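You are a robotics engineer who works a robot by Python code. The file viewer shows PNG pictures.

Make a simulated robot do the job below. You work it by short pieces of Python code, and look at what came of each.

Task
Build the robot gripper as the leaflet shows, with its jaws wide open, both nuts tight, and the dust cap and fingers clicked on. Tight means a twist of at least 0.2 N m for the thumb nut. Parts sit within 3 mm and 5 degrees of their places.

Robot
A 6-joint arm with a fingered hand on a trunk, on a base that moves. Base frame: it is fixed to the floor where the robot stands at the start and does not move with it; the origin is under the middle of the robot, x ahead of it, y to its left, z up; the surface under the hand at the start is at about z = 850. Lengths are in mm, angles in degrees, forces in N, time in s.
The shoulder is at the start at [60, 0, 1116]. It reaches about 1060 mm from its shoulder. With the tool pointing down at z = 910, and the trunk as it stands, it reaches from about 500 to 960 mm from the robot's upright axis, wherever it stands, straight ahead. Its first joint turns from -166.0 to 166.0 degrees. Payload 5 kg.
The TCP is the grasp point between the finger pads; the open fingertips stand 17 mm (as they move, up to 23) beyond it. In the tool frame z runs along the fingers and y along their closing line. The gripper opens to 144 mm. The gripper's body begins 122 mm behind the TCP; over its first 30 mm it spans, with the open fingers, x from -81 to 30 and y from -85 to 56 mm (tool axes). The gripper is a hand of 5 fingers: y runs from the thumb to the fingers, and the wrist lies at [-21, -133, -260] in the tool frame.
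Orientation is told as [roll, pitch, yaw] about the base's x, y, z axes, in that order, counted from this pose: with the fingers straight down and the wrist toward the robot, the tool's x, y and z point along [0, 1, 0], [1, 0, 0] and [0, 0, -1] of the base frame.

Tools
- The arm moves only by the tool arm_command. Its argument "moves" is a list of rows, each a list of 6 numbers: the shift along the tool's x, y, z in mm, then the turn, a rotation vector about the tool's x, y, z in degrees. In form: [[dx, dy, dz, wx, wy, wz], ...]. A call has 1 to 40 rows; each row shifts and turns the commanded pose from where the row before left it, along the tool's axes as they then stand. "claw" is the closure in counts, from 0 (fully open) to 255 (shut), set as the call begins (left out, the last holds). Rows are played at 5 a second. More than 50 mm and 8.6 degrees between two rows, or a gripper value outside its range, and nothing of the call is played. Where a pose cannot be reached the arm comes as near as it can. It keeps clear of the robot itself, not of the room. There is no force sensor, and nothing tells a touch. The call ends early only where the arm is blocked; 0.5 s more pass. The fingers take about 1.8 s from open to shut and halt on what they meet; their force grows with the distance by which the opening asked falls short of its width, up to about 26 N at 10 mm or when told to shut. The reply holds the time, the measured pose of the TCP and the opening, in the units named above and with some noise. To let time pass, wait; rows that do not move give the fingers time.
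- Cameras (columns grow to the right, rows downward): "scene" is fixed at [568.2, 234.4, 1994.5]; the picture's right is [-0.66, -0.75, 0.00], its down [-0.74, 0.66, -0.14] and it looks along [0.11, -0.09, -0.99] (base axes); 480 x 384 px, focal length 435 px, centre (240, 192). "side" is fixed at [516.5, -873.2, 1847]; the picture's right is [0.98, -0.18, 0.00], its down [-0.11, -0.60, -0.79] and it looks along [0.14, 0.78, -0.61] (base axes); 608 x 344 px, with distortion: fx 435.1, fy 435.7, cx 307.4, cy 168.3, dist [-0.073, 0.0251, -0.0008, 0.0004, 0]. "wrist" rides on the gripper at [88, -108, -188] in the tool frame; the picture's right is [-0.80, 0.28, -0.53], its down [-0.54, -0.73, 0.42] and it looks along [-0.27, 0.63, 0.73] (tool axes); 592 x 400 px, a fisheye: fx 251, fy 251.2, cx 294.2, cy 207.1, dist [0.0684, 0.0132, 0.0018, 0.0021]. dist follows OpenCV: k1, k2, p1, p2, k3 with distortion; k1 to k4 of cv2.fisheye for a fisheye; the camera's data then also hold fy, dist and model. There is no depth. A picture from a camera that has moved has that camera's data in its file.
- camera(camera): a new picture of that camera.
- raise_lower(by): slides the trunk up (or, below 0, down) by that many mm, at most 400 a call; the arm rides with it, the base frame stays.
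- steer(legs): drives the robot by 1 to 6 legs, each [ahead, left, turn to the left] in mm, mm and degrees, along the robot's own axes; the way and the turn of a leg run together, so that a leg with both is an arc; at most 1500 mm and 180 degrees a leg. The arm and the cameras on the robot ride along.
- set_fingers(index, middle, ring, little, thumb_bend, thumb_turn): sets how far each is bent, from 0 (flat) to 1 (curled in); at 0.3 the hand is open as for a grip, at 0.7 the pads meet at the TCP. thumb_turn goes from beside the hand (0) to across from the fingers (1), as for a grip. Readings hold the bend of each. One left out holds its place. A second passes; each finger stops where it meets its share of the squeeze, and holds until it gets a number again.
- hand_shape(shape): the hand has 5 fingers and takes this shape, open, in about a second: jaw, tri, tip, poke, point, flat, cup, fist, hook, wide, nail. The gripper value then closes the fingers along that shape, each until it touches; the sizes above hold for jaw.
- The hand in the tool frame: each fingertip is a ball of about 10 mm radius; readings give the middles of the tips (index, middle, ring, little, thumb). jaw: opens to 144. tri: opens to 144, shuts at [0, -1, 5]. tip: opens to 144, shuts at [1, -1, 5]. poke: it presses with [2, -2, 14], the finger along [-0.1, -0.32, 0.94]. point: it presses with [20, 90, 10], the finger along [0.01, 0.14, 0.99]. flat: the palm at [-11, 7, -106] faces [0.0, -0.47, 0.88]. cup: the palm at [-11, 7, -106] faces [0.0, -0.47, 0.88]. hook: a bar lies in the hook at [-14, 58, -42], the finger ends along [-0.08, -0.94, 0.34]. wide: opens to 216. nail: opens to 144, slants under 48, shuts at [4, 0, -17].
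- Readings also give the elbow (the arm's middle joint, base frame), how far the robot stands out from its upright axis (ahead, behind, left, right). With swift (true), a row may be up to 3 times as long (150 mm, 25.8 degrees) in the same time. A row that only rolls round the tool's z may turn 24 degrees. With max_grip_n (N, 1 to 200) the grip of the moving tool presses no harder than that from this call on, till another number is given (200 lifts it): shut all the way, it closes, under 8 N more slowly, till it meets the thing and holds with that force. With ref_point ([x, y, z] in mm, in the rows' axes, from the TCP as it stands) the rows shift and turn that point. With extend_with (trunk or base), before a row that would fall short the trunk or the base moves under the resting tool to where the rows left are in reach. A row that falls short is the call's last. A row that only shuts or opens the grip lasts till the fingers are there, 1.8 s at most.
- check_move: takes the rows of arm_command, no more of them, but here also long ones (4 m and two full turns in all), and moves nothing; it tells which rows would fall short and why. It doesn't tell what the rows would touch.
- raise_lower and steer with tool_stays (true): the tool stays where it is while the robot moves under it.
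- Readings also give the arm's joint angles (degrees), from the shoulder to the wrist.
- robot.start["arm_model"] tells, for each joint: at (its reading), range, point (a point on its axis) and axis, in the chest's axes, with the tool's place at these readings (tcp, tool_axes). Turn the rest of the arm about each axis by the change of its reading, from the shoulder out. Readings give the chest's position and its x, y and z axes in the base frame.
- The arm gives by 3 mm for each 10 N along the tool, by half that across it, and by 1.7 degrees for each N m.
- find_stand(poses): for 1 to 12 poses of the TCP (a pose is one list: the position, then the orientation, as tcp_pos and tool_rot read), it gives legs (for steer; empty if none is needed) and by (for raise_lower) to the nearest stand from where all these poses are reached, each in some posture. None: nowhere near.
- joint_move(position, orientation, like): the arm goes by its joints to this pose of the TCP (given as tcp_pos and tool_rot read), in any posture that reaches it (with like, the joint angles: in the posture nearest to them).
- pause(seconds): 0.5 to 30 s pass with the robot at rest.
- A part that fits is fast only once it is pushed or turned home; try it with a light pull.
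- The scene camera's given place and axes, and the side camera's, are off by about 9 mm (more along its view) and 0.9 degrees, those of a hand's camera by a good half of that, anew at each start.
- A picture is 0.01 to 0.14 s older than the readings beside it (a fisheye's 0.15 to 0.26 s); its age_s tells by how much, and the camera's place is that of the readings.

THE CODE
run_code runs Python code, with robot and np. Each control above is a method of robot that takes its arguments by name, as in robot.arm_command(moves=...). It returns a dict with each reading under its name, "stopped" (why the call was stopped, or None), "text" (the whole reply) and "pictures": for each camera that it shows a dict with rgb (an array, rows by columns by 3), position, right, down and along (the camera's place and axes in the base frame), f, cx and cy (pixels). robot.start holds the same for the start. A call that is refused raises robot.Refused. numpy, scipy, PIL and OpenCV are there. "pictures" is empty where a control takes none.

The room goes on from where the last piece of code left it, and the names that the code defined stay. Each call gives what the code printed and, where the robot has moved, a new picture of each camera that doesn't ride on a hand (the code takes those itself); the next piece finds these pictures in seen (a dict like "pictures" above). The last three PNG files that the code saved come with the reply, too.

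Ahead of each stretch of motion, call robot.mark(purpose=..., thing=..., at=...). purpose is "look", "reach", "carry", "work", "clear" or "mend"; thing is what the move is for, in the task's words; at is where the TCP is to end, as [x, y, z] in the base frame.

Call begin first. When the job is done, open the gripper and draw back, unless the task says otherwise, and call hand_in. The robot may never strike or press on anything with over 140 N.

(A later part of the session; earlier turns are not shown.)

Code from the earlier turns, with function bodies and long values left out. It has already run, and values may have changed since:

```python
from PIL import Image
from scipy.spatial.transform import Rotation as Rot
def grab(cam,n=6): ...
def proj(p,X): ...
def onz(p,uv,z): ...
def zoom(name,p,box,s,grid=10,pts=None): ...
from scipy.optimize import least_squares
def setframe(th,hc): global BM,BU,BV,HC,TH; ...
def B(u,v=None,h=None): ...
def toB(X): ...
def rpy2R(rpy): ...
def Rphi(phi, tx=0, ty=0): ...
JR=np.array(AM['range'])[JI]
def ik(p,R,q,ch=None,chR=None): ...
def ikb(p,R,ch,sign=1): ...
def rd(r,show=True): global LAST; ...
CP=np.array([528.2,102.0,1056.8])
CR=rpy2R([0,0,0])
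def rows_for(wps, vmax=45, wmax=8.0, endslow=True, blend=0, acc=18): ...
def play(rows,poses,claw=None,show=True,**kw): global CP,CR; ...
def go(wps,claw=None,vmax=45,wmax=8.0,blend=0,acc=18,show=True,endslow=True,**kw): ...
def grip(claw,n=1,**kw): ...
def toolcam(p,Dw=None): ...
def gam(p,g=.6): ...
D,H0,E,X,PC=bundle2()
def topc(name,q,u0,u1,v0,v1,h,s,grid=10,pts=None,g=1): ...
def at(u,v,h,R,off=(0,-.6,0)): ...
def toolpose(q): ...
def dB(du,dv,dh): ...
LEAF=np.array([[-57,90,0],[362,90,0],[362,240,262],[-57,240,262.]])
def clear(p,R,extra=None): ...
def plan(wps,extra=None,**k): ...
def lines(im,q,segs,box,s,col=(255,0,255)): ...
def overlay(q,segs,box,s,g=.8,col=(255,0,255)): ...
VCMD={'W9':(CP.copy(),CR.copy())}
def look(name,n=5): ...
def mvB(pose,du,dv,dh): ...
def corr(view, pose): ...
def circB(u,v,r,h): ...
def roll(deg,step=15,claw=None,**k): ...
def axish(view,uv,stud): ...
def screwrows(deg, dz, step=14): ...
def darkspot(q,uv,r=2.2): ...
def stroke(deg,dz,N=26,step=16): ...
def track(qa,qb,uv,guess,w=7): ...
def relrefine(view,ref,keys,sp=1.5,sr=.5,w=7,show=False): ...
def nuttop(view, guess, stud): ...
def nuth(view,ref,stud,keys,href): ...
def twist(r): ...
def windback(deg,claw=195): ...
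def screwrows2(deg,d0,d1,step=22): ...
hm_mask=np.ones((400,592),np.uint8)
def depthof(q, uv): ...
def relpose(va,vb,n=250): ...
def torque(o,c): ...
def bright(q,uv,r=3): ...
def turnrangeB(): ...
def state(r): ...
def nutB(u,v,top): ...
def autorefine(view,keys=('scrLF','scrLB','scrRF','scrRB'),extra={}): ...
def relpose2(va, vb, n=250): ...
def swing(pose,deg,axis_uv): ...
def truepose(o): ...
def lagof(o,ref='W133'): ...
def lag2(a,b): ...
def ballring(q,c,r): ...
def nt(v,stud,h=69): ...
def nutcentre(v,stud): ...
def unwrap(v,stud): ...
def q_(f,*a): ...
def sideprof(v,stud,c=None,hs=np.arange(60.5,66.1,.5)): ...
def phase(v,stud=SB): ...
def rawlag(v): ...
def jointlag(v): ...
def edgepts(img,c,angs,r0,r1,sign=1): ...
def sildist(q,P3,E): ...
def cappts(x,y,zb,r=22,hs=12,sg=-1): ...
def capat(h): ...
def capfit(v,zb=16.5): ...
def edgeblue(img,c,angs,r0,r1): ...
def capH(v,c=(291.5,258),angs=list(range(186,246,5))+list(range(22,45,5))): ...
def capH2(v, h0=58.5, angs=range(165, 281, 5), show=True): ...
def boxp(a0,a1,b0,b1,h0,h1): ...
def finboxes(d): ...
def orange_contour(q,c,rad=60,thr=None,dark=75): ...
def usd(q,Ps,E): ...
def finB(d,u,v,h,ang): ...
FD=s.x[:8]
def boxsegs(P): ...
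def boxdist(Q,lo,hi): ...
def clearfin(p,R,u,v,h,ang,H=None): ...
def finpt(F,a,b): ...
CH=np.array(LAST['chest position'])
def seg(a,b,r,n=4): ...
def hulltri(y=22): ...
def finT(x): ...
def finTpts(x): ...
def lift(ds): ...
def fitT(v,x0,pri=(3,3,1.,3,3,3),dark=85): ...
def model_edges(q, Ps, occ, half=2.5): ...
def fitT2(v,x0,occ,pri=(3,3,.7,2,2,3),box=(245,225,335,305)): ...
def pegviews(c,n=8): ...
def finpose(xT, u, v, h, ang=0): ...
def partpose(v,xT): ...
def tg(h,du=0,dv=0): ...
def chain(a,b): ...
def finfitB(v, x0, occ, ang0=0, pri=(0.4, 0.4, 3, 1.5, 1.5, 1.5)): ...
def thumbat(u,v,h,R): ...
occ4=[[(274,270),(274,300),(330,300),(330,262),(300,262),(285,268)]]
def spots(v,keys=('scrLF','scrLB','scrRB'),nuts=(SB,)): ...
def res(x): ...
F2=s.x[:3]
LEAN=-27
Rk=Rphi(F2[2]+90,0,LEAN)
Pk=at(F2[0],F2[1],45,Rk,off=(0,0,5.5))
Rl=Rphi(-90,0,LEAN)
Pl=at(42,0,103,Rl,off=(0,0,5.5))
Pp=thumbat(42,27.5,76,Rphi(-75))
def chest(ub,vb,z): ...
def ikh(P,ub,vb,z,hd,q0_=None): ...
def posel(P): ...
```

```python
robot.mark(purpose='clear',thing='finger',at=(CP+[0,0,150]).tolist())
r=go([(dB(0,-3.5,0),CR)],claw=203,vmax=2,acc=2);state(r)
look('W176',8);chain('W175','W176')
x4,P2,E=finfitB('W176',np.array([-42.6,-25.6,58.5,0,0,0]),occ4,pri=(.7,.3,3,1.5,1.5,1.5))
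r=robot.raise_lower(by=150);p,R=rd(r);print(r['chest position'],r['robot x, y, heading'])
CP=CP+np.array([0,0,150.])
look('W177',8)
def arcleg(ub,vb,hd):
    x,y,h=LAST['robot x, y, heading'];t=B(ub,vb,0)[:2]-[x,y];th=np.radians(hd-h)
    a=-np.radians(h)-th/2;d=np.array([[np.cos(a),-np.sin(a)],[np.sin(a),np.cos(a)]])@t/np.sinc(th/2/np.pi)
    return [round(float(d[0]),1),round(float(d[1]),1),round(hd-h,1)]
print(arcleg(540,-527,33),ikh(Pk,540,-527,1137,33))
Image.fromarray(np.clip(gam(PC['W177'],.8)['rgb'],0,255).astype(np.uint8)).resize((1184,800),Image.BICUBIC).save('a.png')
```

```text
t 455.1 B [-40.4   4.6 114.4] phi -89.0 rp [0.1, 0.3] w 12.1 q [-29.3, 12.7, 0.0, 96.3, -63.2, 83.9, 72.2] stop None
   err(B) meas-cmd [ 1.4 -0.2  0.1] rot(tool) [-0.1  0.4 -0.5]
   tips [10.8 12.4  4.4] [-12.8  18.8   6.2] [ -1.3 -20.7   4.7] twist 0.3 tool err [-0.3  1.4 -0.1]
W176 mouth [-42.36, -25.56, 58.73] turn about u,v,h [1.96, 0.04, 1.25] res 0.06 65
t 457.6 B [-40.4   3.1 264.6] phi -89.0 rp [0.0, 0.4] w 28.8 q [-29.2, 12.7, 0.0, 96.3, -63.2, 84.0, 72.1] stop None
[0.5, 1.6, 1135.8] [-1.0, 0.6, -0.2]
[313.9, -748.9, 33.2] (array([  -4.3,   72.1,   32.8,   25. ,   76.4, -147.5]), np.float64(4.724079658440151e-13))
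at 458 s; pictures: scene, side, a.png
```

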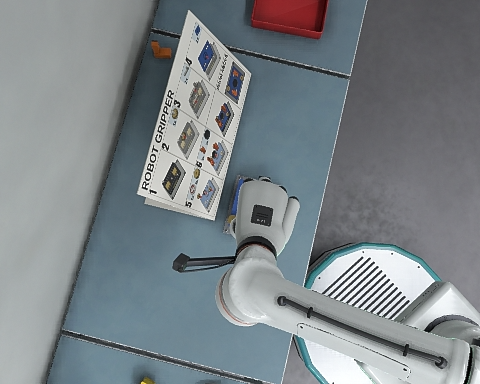

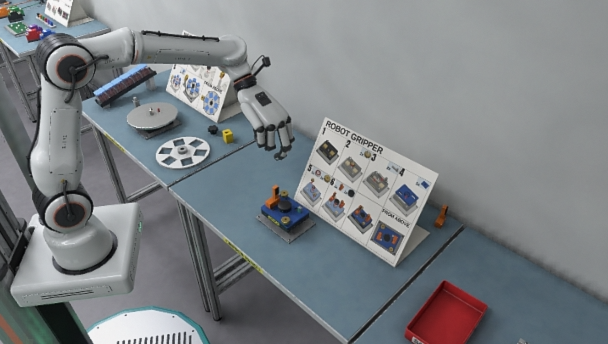

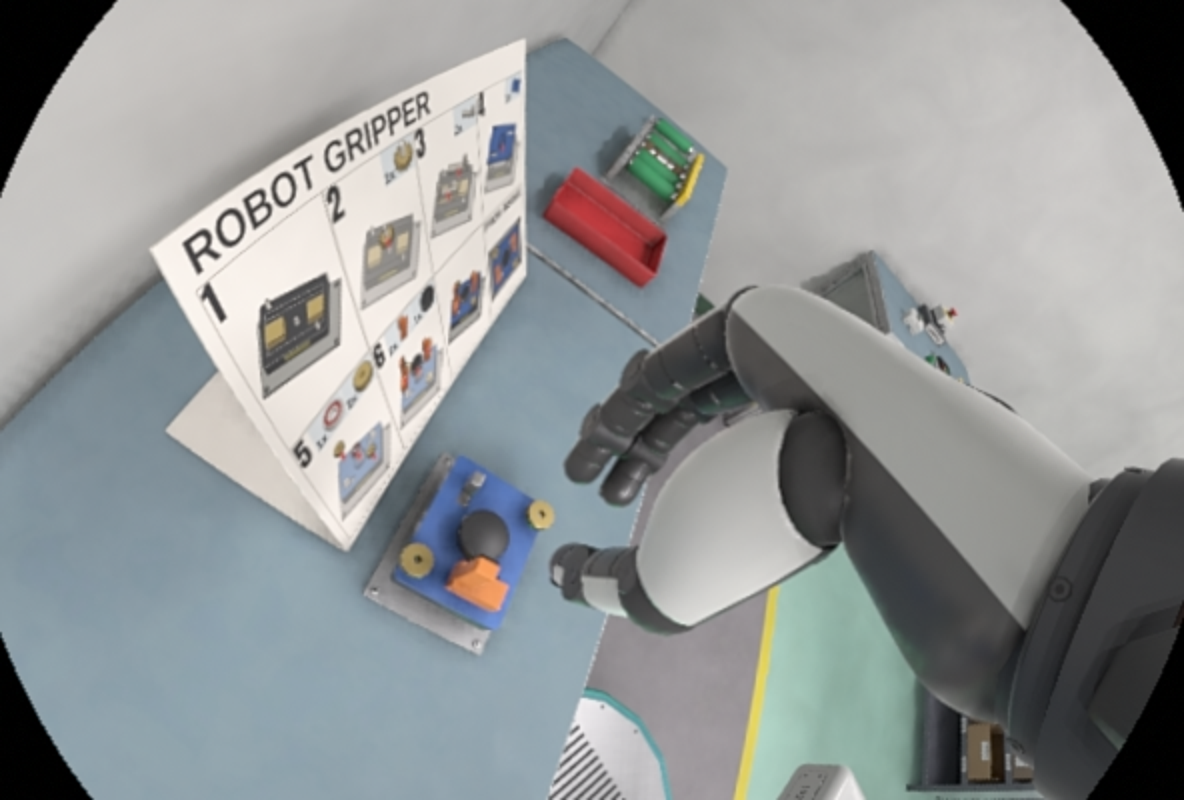

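```python
print(toB(onz(PC['W177'],(352,151),0)),toB(onz(PC['W177'],(352,151),300)))
sc=dict(PC['SC']);sc['rgb']=grab('scene',4)['rgb'];sd=dict(PC['SD']);sd['rgb']=grab('side',4)['rgb']
segs_=[circB(u,v,319,h) for u,v in((150,-620),(540,-527)) for h in (-850,-600)]
Image.fromarray(overlay(sc,segs_,(180,0,480,384),3,.7)).save('a.png')
ims=[overlay(PC[v],segs_,(280,20,520,300),3,.7) for v in ('W177','W161')]
Image.fromarray(np.hstack(ims)).save('b.png')
c3=[]
for v,q in PC.items():
    if not v.startswith('W'):continue
    P=B(np.array([(u,vv,-850) for u in(400,600,850) for vv in(-300,-550,-800)]));uv=proj(q,P)
    ok=[(0<=x<592 and 0<=y<400 and hm_mask[int(y),int(x)]>0) for x,y in uv];c3.append((sum(ok),v))
c3.sort(reverse=True);print(c3[:12])
Image.fromarray(overlay(PC[c3[0][1]],segs_,(0,0,592,400),2,.7)).save('c.png')
```

```text
[2023.1 -738.7 -850. ] [1524.6 -547.7 -550. ]
[(np.int64(9), 'W90'), (np.int64(9), 'W88'), (np.int64(9), 'W86'), (np.int64(9), 'W84'), (np.int64(9), 'W82'), (np.int64(9), 'W80'), (np.int64(9), 'W78'), (np.int64(7), 'W46'), (np.int64(6), 'W9'), (np.int64(6), 'W143'), (np.int64(6), 'W142'), (np.int64(6), 'W13')]
at 458 s; pictures: a.png, b.png, c.png
```

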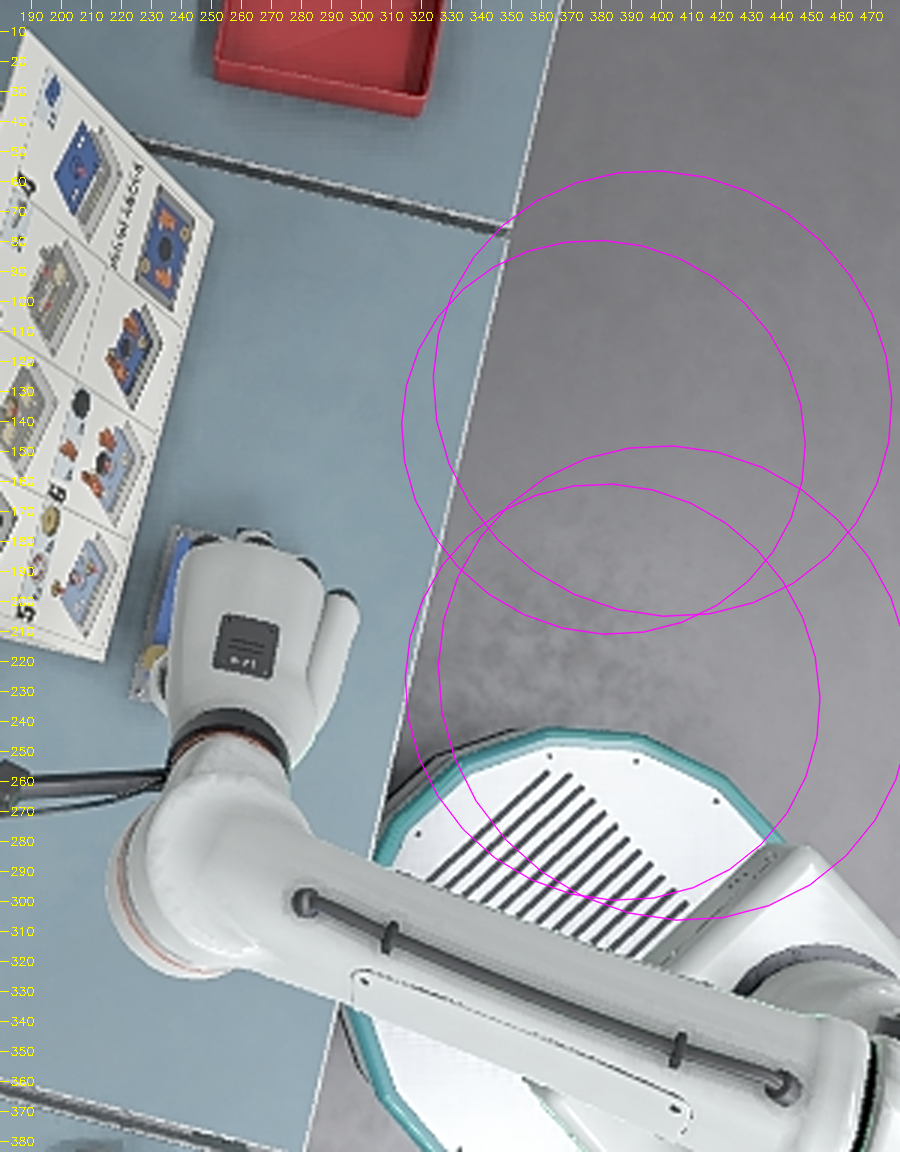

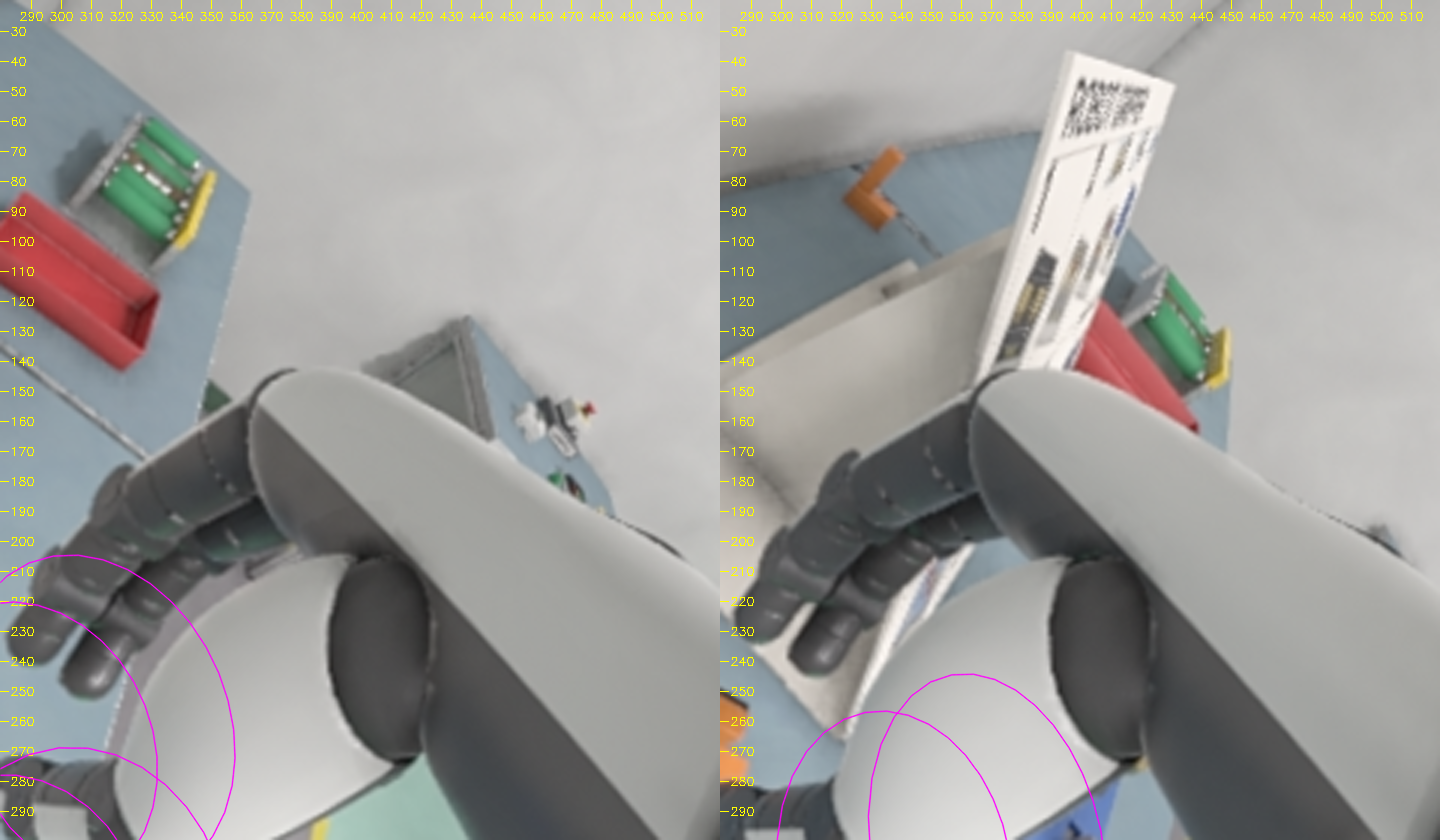

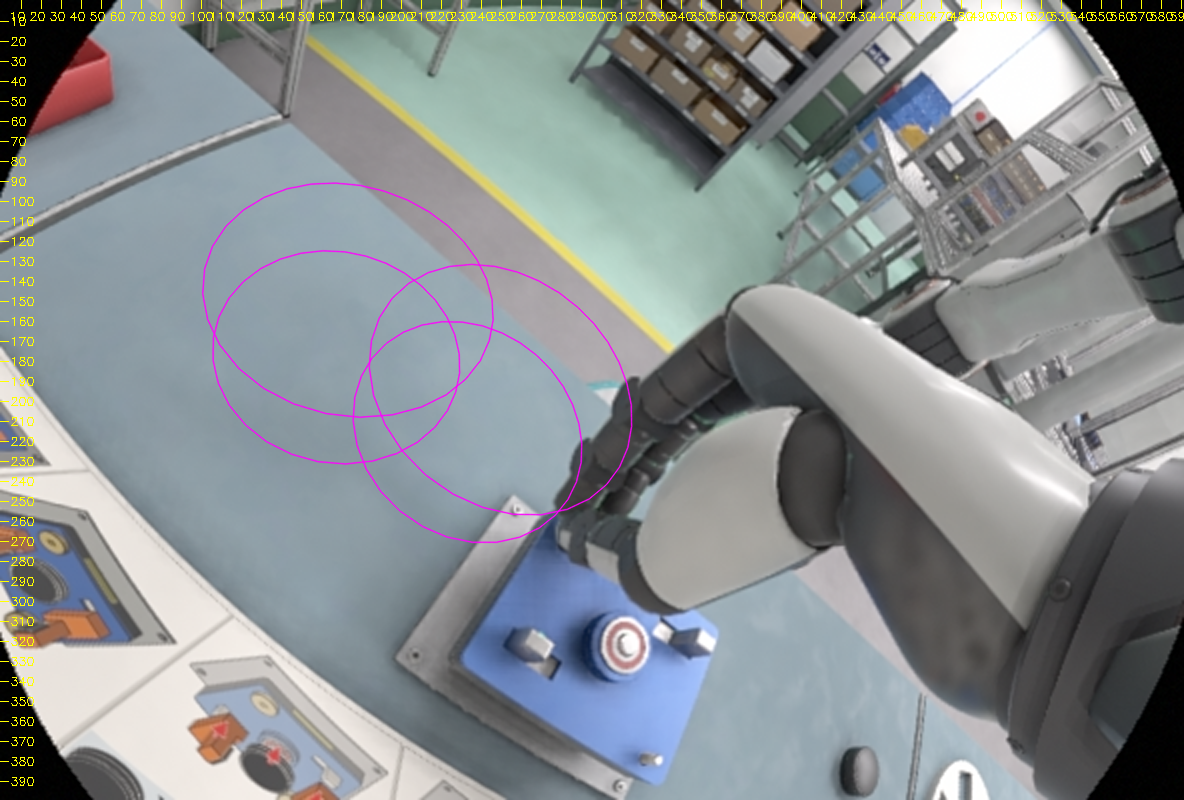

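```python
robot.mark(purpose='reach',thing='finger',at=Pk[0].tolist())
leg=arcleg(540,-529,33)
r=robot.steer(legs=[leg]);p,R=rd(r);print(r['text'][:200]);print(r['robot x, y, heading'],r['chest position'],toB(np.r_[r['chest position'][:2],850]))
CP,CR=p,R;CH=np.array(r['chest position']);print(r['joint angles'])
```

```text
t 461.9 B [402.2  88.9 264.6] phi -55.8 rp [0.1, 0.2] w 28.8 q [-29.2, 12.7, 0.0, 96.2, -63.1, 84.0, 72.0] stop None
time: 461.9
tcp_pos: [930.3, -154.6, 1114.6]
tool_rot: [0.1, 0.2, -20.8]
gripper_width: 28.8
shape: tri
bend: [0.62, 0.62, 0.95, 0.96, 0.62, 1.0]
fingertips: [[11.9, 24.3, 5.8], [-12.1, 24.6, 5.8], [-
[508.6, -617.3, 33.4] [509.4, -618.8, 1136.0] [ 541.5 -522.     0. ]
[-29.2, 12.7, 0.0, 96.2, -63.1, 84.0, 72.0]
at 462 s; pictures: scene, side
```

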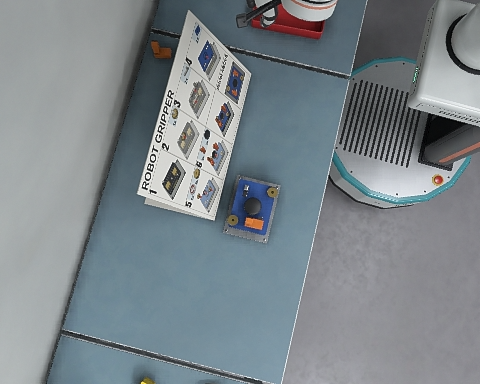

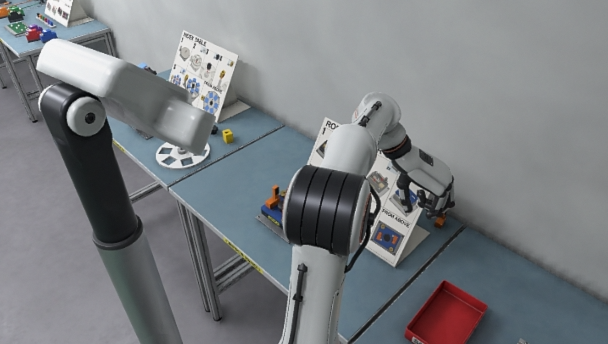

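```python
look('W178',6);q=PC['W178']
segs_=[B(np.vstack([LEAF,LEAF[:1]]))]+sum([boxsegs(P) for P in finB(FD,F2[0],F2[1],0,F2[2])],[])+[B(np.array([(u,397,0) for u in range(100,900,50)])),B(np.array([(u,409,0) for u in range(100,900,50)]))]
Image.fromarray(overlay(q,segs_,(60,20,400,400),3,.8)).save('a.png')
HULL=hulltri(26)
Rk=Rphi(F2[2]+90,0,LEAN);Pk=at(F2[0],F2[1],45,Rk,off=(0,0,5.5))
hov2=(Pk[0]-Rk[:,2]*58,Rk)
wps=[(B(470,170,245),Rphi(25,0,-8)),(B(440,300,165),Rphi(88,0,-25)),hov2]
rows,poses=plan(wps,blend=20,vmax=45,wmax=8.2)
qq=np.array(LAST['joint angles'])[[0,1,3,4,5,6]]
for p,R in poses[::2]+[poses[-1],Pk]:
    qq,e=ikh((p,R),541.5,-522,1136,33.4,qq);c=clear(p,R);print(toB(p).round(),qq.round(),round(e,1),'leaflet %.0f wall %.0f'%c[:2])
```

```text
22 rows; leaflet 19 at row 19 [ 10.  34. -98.] wall 39 at row 21 [-62.  19. -50.]
   every row is in reach
fingertips at the last pose, as now bent (base frame): [[1082.0, 24.0, 941.0], [1096.0, 40.0, 952.0], [1110.0, 4.0, 1037.0], [1119.0, 10.0, 1054.0], [1127.0, -3.0, 947.0]]
[405.  92. 264.] [-29.  12.  97. -63.  81.  71.] 0.0 leaflet 107 wall 263
[417. 107. 260.] [-25.  10. 101. -59.  68.  62.] 0.0 leaflet 96 wall 241
[431. 123. 256.] [-21.   8. 104. -52.  53.  48.] 0.0 leaflet 87 wall 221
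[444. 139. 253.] [-16.   7. 105. -39.  41.  27.] 0.0 leaflet 79 wall 206
[458. 155. 249.] [-10.   9. 104. -17.  34.  -7.] 0.0 leaflet 70 wall 190
[469. 173. 243.] [ -5.  12. 100.   5.  36. -44.] 0.0 leaflet 64 wall 164
[462. 205. 224.] [ -3.  18.  96.  22.  37. -76.] 0.0 leaflet 39 wall 135
[455. 237. 204.] [  -1.   25.   89.   31.   44. -102.] 0.0 leaflet 26 wall 110
[447. 269. 184.] [  -0.   34.   80.   33.   53. -124.] 0.0 leaflet 22 wall 84
[435. 301. 161.] [   0.   44.   67.   30.   65. -140.] 0.0 leaflet 20 wall 60
[379. 325. 113.] [  -3.   56.   54.   28.   72. -148.] 0.0 leaflet 27 wall 42
[366. 330. 102.] [  -4.   59.   50.   27.   74. -150.] 0.0 leaflet 32 wall 39
[361. 355.  50.] [  -4.   70.   37.   26.   75. -148.] 0.0 leaflet 68 wall 13
at 462 s; pictures: scene, side, a.png
```

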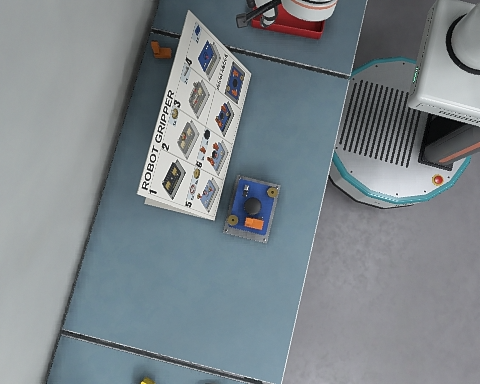

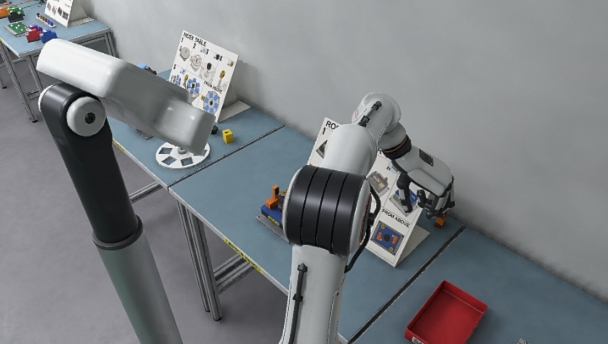

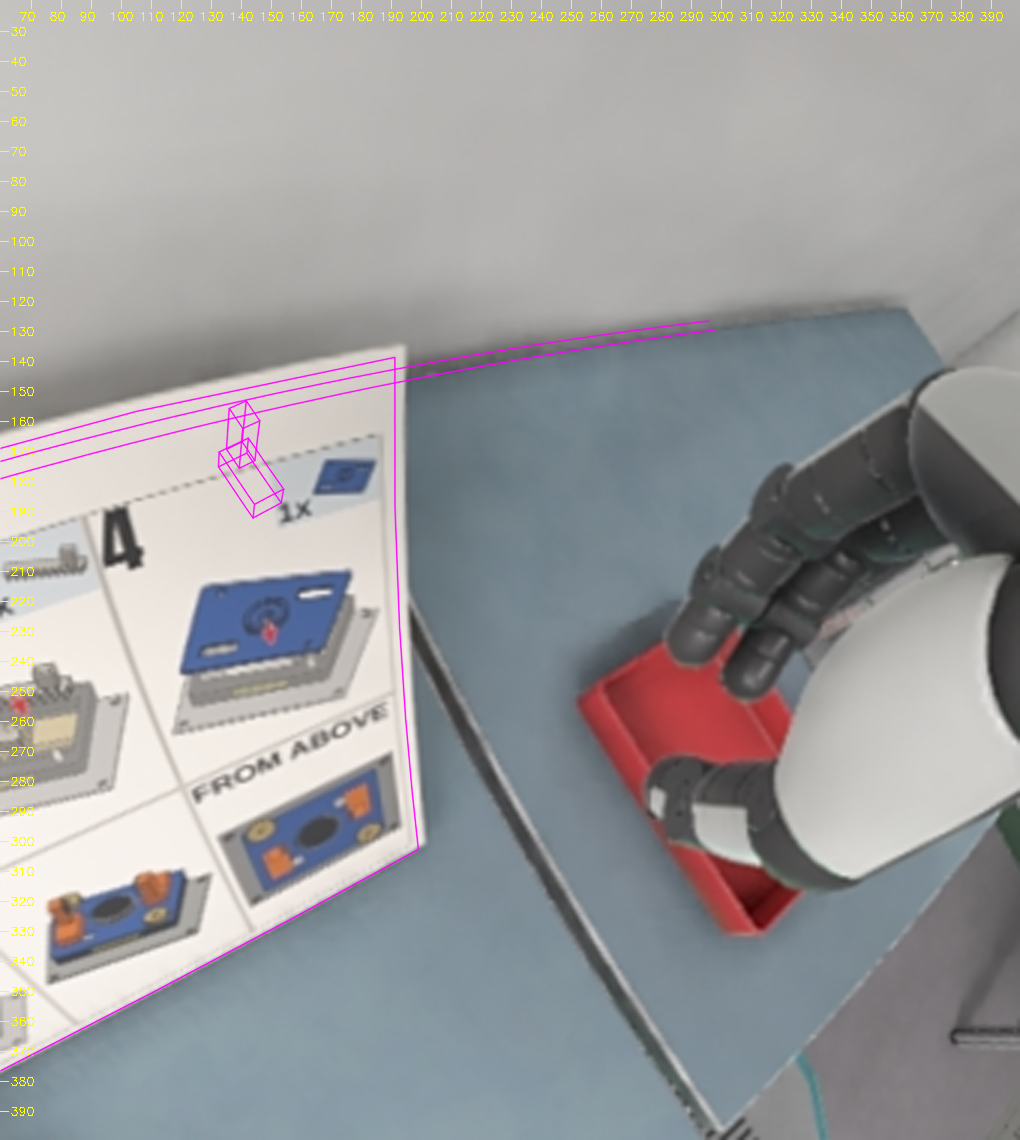

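```python
LEAF0=LEAF.copy();LEAF=np.array([[-57,90,0],[366,90,0],[367,245,264],[-57,245,264.]]);LEAF[1,0]=367
hov2=mvB(Pk,5,-18,46)
wps=[(B(495,175,245),Rphi(25,0,-8)),(B(470,320,150),Rphi(88,0,-25)),hov2]
rows,poses=plan(wps,blend=20,vmax=45,wmax=8.2)
print(min(clearfin(p,R,F2[0],F2[1],0,F2[2])[0] for p,R in poses))
r=play(rows+[[0]*6],poses+[poses[-1]]);state(r)
look('W179',8);q=PC['W179']
Image.fromarray(overlay(q,segs_,(120,100,400,380),4,.8)).save('a.png')
```

```text
23 rows; leaflet 35 at row 21 [   6.3    6.  -120.3] wall 31 at row 22 [-62.  19. -50.]
   every row is in reach
fingertips at the last pose, as now bent (base frame): [[1088.0, 29.0, 935.0], [1102.0, 45.0, 946.0], [1116.0, 8.0, 1031.0], [1125.0, 15.0, 1048.0], [1133.0, 2.0, 942.0]]
24.4
t 466.8 B [362.3 335.7  96.9] phi 102.4 rp [-26.8, 0.1] w 28.4 q [-4.0, 60.6, 0.0, 46.8, 26.4, 74.6, -148.9] stop None
   err(B) meas-cmd [-3.2 -1.7  1. ] rot(tool) [ 0.   0.2 -0.2]
   tips [11.9 24.3  5.8] [-12.1  24.6   5.8] [  0.4 -27.7   5.3] twist -0.5 tool err [ 0.5  3.5 -1.4]
at 467 s; pictures: scene, side, a.png
```

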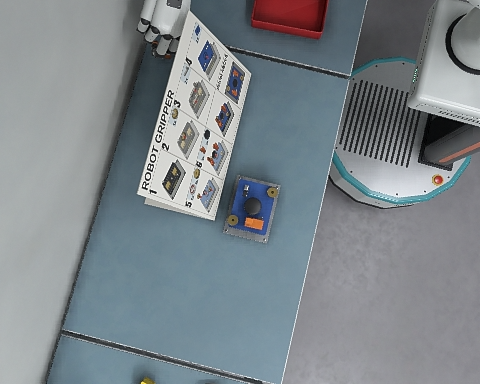

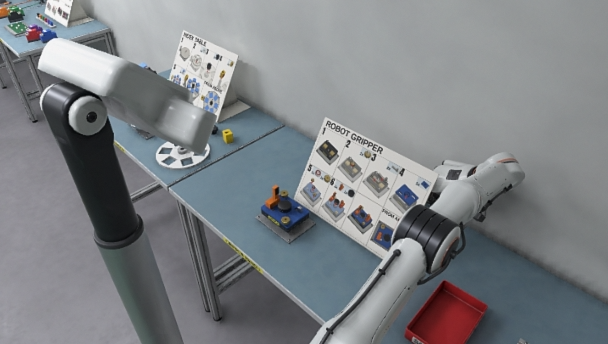

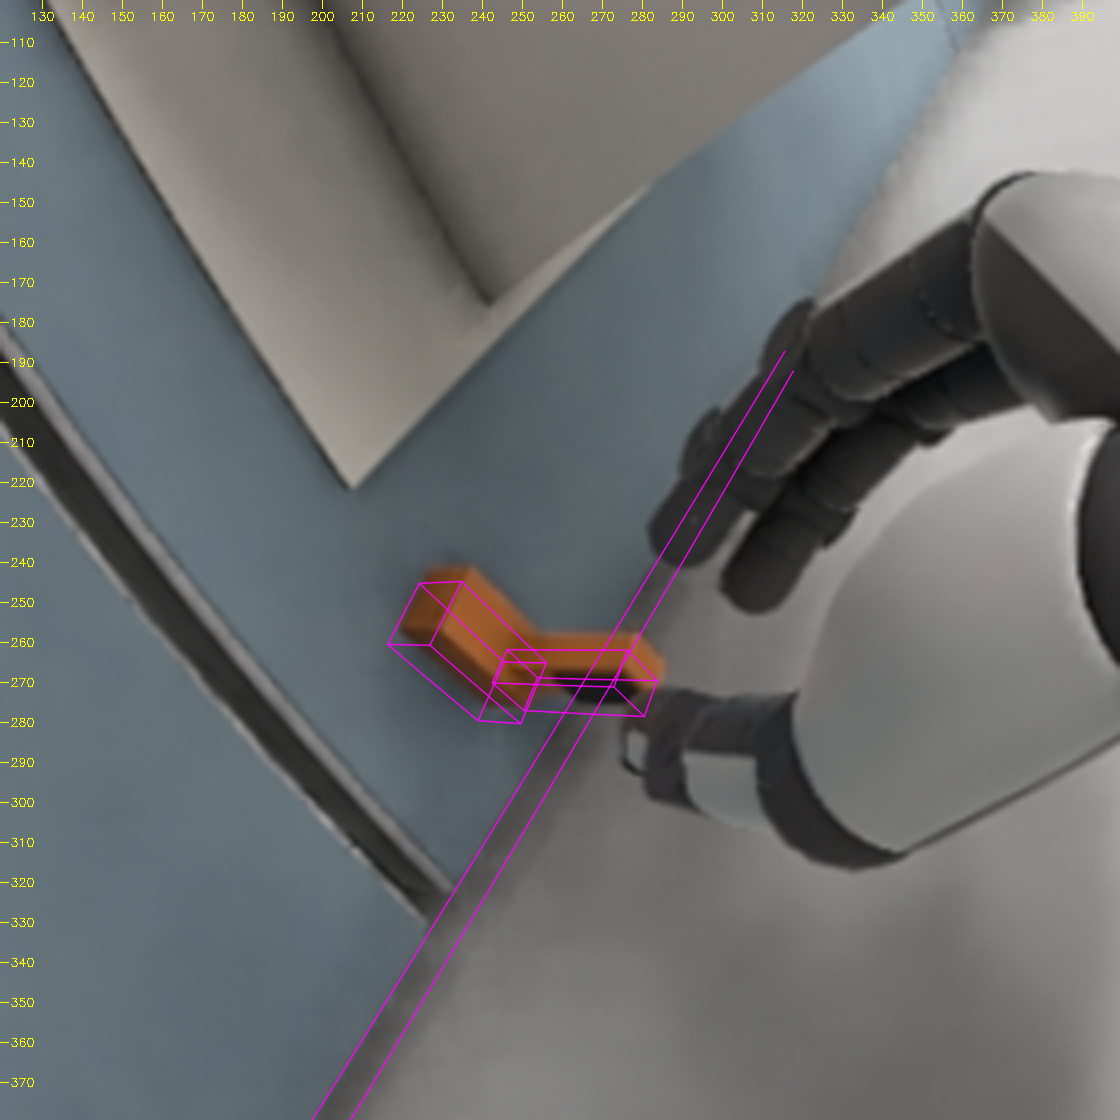

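```python
q=PC['W179'];E=orange_contour(q,(250,260),thr=30,dark=55)
s=least_squares(lambda x:usd(q,finB(FD,x[0],x[1],0,x[2]),E)/.3,F2,loss='soft_l1');F2b=s.x;print(F2b,np.median(np.abs(s.fun))*.3,len(E))
for it in range(3):
    E=model_edges(q,finB(FD,F2b[0],F2b[1],0,F2b[2]),[[(281,268),(281,290),(300,290),(300,268)]])
    s=least_squares(lambda x:usd(q,finB(FD,x[0],x[1],0,x[2]),E)/.3,F2b,loss='soft_l1');F2b=s.x
print(F2b,np.median(np.abs(s.fun))*.3,len(E))
s4=least_squares(lambda x:usd(q,finB(FD,x[0],x[1],x[3],x[2]),E)/.3,np.r_[F2b,0],loss='soft_l1');print('free h',s4.x)
box=(205,225,305,305);im=zoom(None,gam(q,.7),box,10,pts=E).copy()
Image.fromarray(lines(im,q,sum([boxsegs(P) for P in finB(FD,F2b[0],F2b[1],0,F2b[2])],[]),np.array(box),10,(0,255,255))).save('a.png')
Image.fromarray(topc(None,q,280,480,260,440,0,5,grid=20,g=.7)).save('b.png')
```

```text
[353.6 357.8  12.7] 0.0873598928752477 70
[353.9 357.6  12.3] 0.05409481734901789 109
free h [354.3 357.3  12.3   0.5]
at 467 s; pictures: a.png, b.png
```

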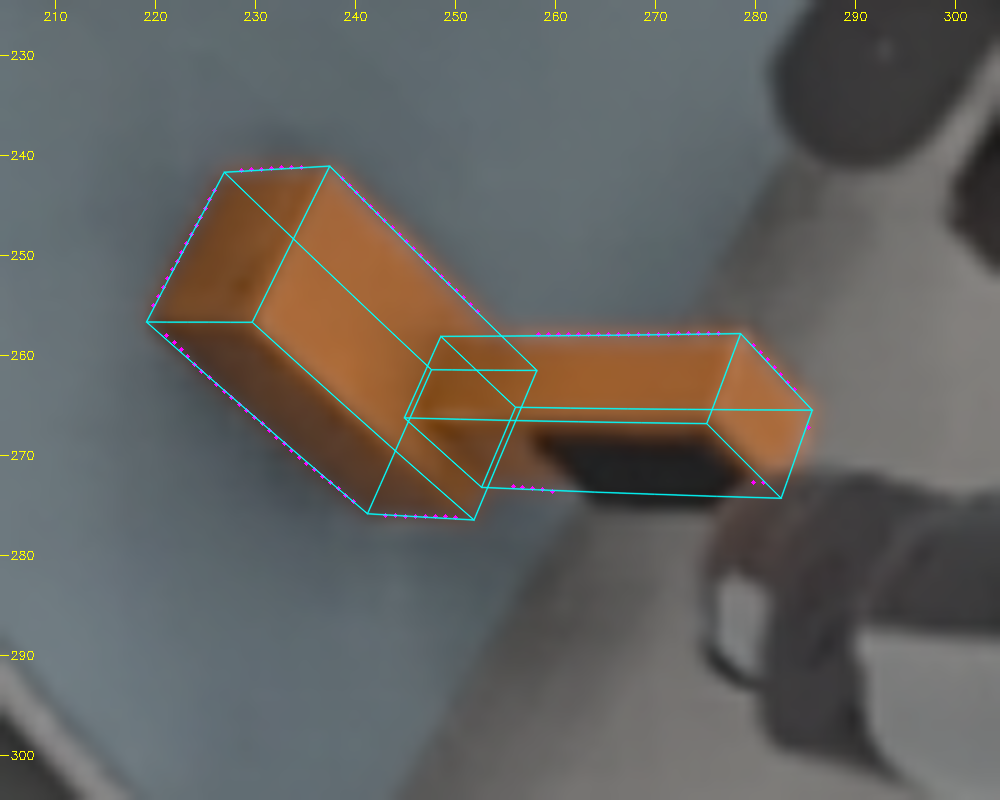

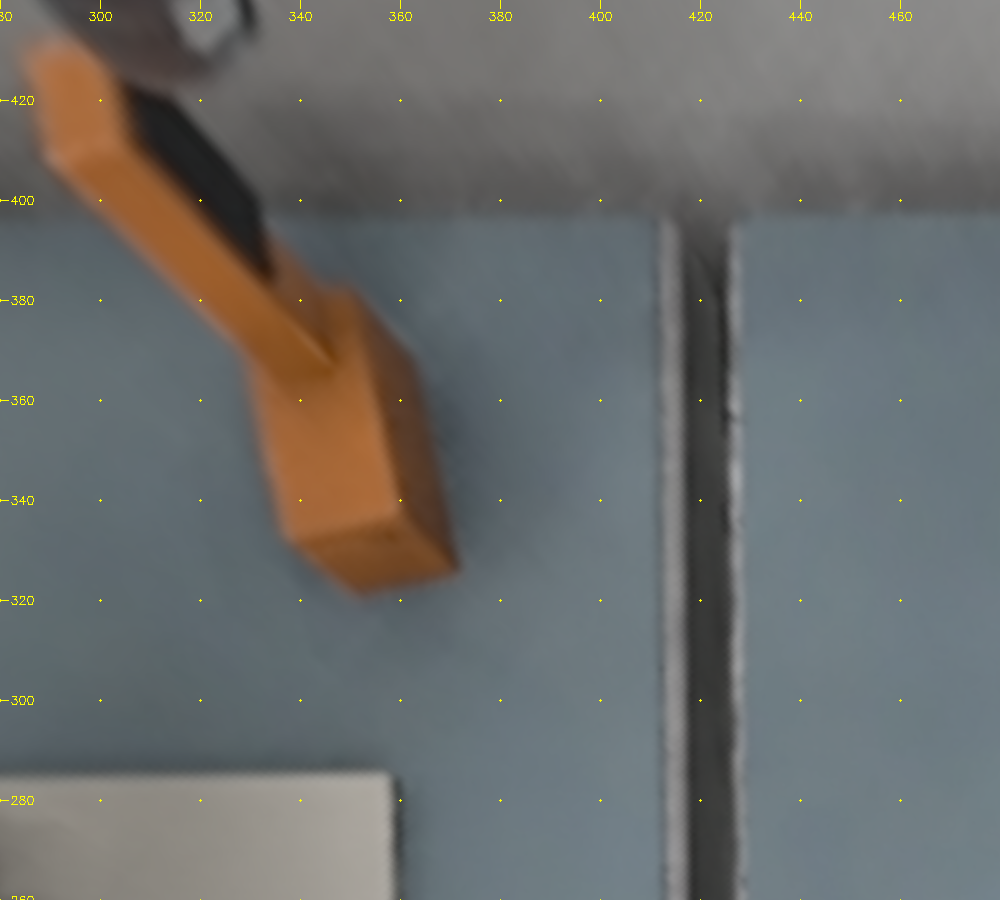

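```python
Rk=Rphi(F2b[2]+90,0,LEAN);Pk=at(F2b[0],F2b[1],45.3,Rk,off=(0.3,0.7,5.3))
print(clear(*Pk)[:2])
t1=corr('W179',mvB(Pk,1,-9,30));t2=corr('W179',Pk)
rows,poses=plan([t1,t2],vmax=13,acc=5,blend=4)
r=play(rows+[[0]*6],poses+[poses[-1]]);state(r)
look('W180',8);q=PC['W180']
occ5=[[(274,269),(274,300),(330,300),(330,269)]]
x=F2b.copy()
for it in range(4):
    E=model_edges(q,finB(FD,x[0],x[1],.3,x[2]),occ5,half=3.5 if it<2 else 2.5)
    s=least_squares(lambda y:np.r_[usd(q,finB(FD,y[0],y[1],.3,y[2]),E)/.3,(y[2]-F2b[2])/.5],x,loss='soft_l1');x=s.x
p,R=toolpose(q);print(x,len(E),'blade at 45 in tool',R.T@(B(x[0],x[1],45.3)-p))
F2c=x
box=(225,210,335,305);im=zoom(None,gam(q,.7),box,9,pts=E).copy()
Image.fromarray(lines(im,q,sum([boxsegs(P) for P in finB(FD,x[0],x[1],.3,x[2])],[]),np.array(box),9,(0,255,255))).save('a.png')
```

```text
(np.float64(59.09095340816086), np.float64(12.592411332136521))
6 rows; leaflet 39 at row 0 [   4.5   -8.  -131.5] wall 12 at row 5 [-62.  19. -50.]
   every row is in reach
fingertips at the last pose, as now bent (base frame): [[1100.0, 46.0, 888.0], [1113.0, 63.0, 899.0], [1127.0, 26.0, 984.0], [1136.0, 32.0, 1001.0], [1144.0, 19.0, 895.0]]
t 468.5 B [356.6 354.9  47.9] phi 102.5 rp [-27.0, -0.1] w 28.4 q [-4.4, 69.8, 0.0, 36.9, 26.4, 74.6, -148.3] stop None
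   err(B) meas-cmd [-1.1 -1.9 -1. ] rot(tool) [-0.2  0.3 -0.3]
   tips [11.9 24.3  5.8] [-12.1  24.6   5.8] [  0.4 -27.7   5.3] twist -0.5 tool err [1.9 1.5 0.2]
[350.9 354.9  10.7] 62 blade at 45 in tool [0.6 7.2 3. ]
at 469 s; pictures: scene, side, a.png
```

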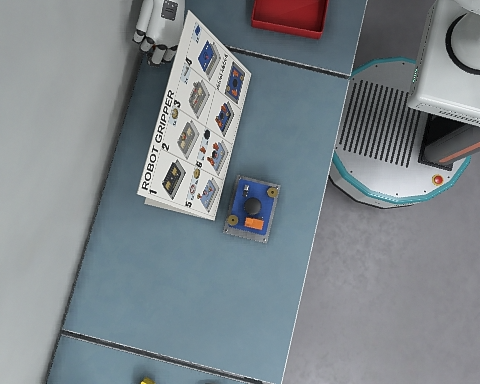

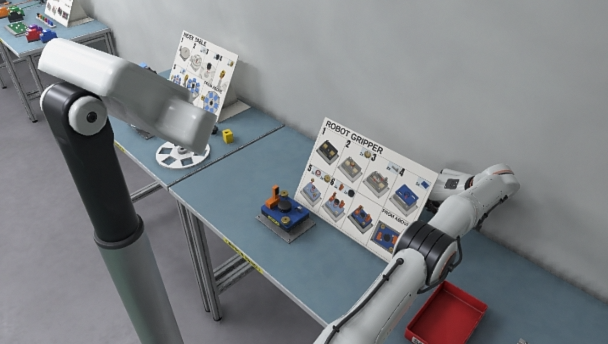

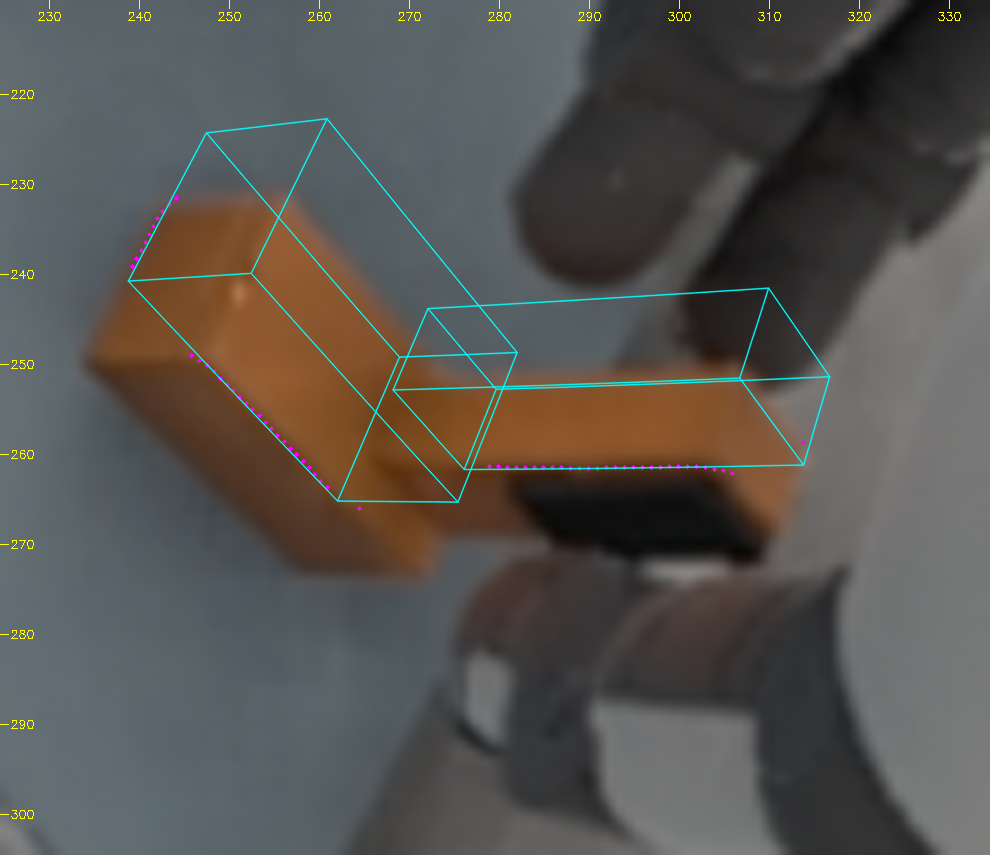

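```python
q=PC['W180'];print(toB(toolpose(q)[0]),toB(toolpose(PC['W179'])[0]),toB(VCMD['W179'][0]),toB(VCMD['W180'][0]))
E=orange_contour(q,(265,255),thr=25,dark=60)
s=least_squares(lambda x:usd(q,finB(FD,x[0],x[1],.3,x[2]),E)/.3,F2b+[5,0,0],loss='soft_l1');x=s.x;print(x)
for it in range(3):
    E=model_edges(q,finB(FD,x[0],x[1],.3,x[2]),[[(274,266),(274,300),(330,300),(330,266)]])
    s=least_squares(lambda y:np.r_[usd(q,finB(FD,y[0],y[1],.3,y[2]),E)/.3,(y[2]-F2b[2])/.5],x,loss='soft_l1');x=s.x
p,R=toolpose(q);print(x,len(E),np.median(np.abs(s.fun))*.3,'blade at 45 in tool',R.T@(B(x[0],x[1],45.3)-p))
s4=least_squares(lambda y:usd(q,finB(FD,y[0],y[1],y[3],y[2]),E)/.3,np.r_[x,0],loss='soft_l1');print('free h',s4.x,R.T@(B(s4.x[0],s4.x[1],45+s4.x[3])-p))
F2c=x
box=(225,210,335,305);im=zoom(None,gam(q,.7),box,9,pts=E).copy()
Image.fromarray(lines(im,q,sum([boxsegs(P) for P in finB(FD,x[0],x[1],.3,x[2])],[]),np.array(box),9,(0,255,255))).save('a.png')
```

```text
[358.2 355.6  48.2] [362.9 336.2  97.1] [365.5 337.4  95.9] [357.7 356.8  48.9]
[361.3 356.8  11.7]
[361.6 356.5  11.9] 134 0.0559581963066762 blade at 45 in tool [ 1.2 -3.5  2.6]
free h [361.9 356.2  12.    0.7] [ 1.3 -3.8  2.1]
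at 469 s; pictures: a.png
```

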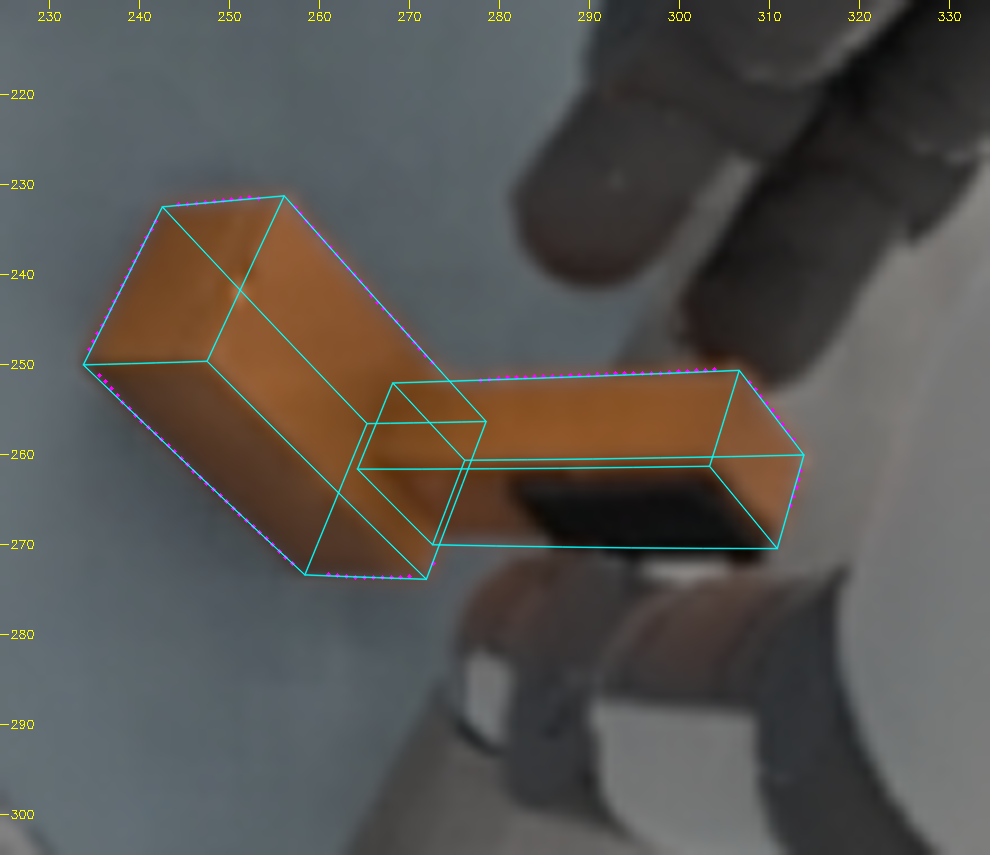

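```python
d=np.array([1.0,-4.0,-2.4])
r=go([(CP+CR@d,CR)],vmax=2.5,acc=2.5,claw=255,max_grip_n=10) if False else None
rows,poses=rows_for([(CP+CR@d,CR)],vmax=2.5,acc=2.5)
r=play(rows,poses,show=False)
r=grip(255,3,max_grip_n=10);state(r)
look('W181',6)
robot.mark(purpose='carry',thing='finger',at=Pl[0].tolist())
r=lift((1.5,3,5,5,2));state(r)
look('W182',8)
# the part in the tool frame, now with a general base rotation
RB0=Rk.T@BM@Rot.from_euler('z',F2b[2],degrees=True).as_matrix();print(RB0.round(3))
def finT(x):return np.array(x[:3]),Rot.from_rotvec(np.radians(x[3:6])).as_matrix()@RB0
o0=np.array([.3,.6,5.])-RB0[:,2]*45;x0=np.r_[o0,0,0,0];print(x0)
occ6=[[(276,262),(276,300),(330,300),(330,259),(300,259)]]
def fitT3(v,x0,occ,pri=(3,3,3,3,3,3),box=(225,210,335,305),half=3.5):
    q=PC[v];qT=toolcam(q);x=np.array(x0,float)
    for it in range(4):
        E=model_edges(qT,finTpts(x),occ,half=half if it<2 else 2.5)
        def res(y):
            o,Rm=finT(y);o0,R0_=finT(x0);return np.r_[usd(qT,finTpts(y),E)/.3,(R0_.T@(o-o0))/np.array(pri[:3]),(y[3:]-x0[3:])/np.array(pri[3:])]
        s=least_squares(res,x,loss='soft_l1');x=s.x
    J=s.jac;sd=np.sqrt(np.diag(np.linalg.inv(J.T@J)));o,Rm=finT(x)
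    print(v,x.round(2).tolist(),'sd',sd.round(2).tolist(),'res %.2f'%(np.median(np.abs(s.fun))*.3),len(E),'socket mouth',(o+Rm@[0,-26.5,0]).round(2).tolist())
    im=zoom(None,gam(q,.7),box,6,pts=E).copy();im=lines(im,qT,sum([boxsegs(P) for P in finTpts(x)],[]),np.array(box),6,(0,255,255))
    return x,im
xa,i1=fitT3('W181',x0,occ6,pri=(3,3,.7,3,3,3));xb,i2=fitT3('W182',xa,occ6,pri=(3,3,.7,3,3,3))
Image.fromarray(np.hstack([i1,i2])).save('a.png')
```

```text
t 470.9 B [360.9 354.3  50.1] phi 102.5 rp [-27.1, -0.2] w 11.5 q [-4.1, 69.0, 0.0, 38.0, 26.6, 74.5, -148.9] stop None
   err(B) meas-cmd [-1.1 -1.5 -0.5] rot(tool) [-0.2  0.2 -0.3]
   tips [12.2, 13.9, 4.9] [0.5, -17.9, 4.9] bend [0.68, 0.68, 0.98, 1.0, 0.66, 1.0]
   tips [12.2 13.9  4.9] [-12.   13.1   5.1] [  0.5 -17.9   4.9] twist -0.4 tool err [ 1.3  1.4 -0.1]
t 472.2 B [360.8 355.   68.3] phi 102.5 rp [-27.1, -0.2] w 9.9 q [-4.0, 67.8, 0.0, 38.0, 25.8, 75.6, -148.2] stop None
   err(B) meas-cmd [-1.3 -0.8  1.2] rot(tool) [-0.2  0.2 -0.3]
   tips [13.5 14.5  5.2] [-12.2  14.2   6.1] [  0.5 -17.9   4.9] twist 0.2 tool err [-0.1  1.4 -1.3]
[[ 0.  -0.9 -0.5]
 [-1.  -0.   0. ]
 [-0.   0.5 -0.9]]
[20.7  0.6 45.1  0.   0.   0. ]
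W181 [20.43, -0.01, 44.95, 3.81, 1.19, 5.76] sd [0.16, 0.18, 0.38, 0.26, 0.41, 0.31] res 0.06 130 socket mouth [43.62, 3.16, 32.54]
W182 [19.79, -0.53, 44.66, 3.79, -0.32, 6.28] sd [0.15, 0.19, 0.41, 0.27, 0.42, 0.31] res 0.05 129 socket mouth [43.28, 2.84, 32.87]
at 472 s; pictures: scene, side, a.png
```

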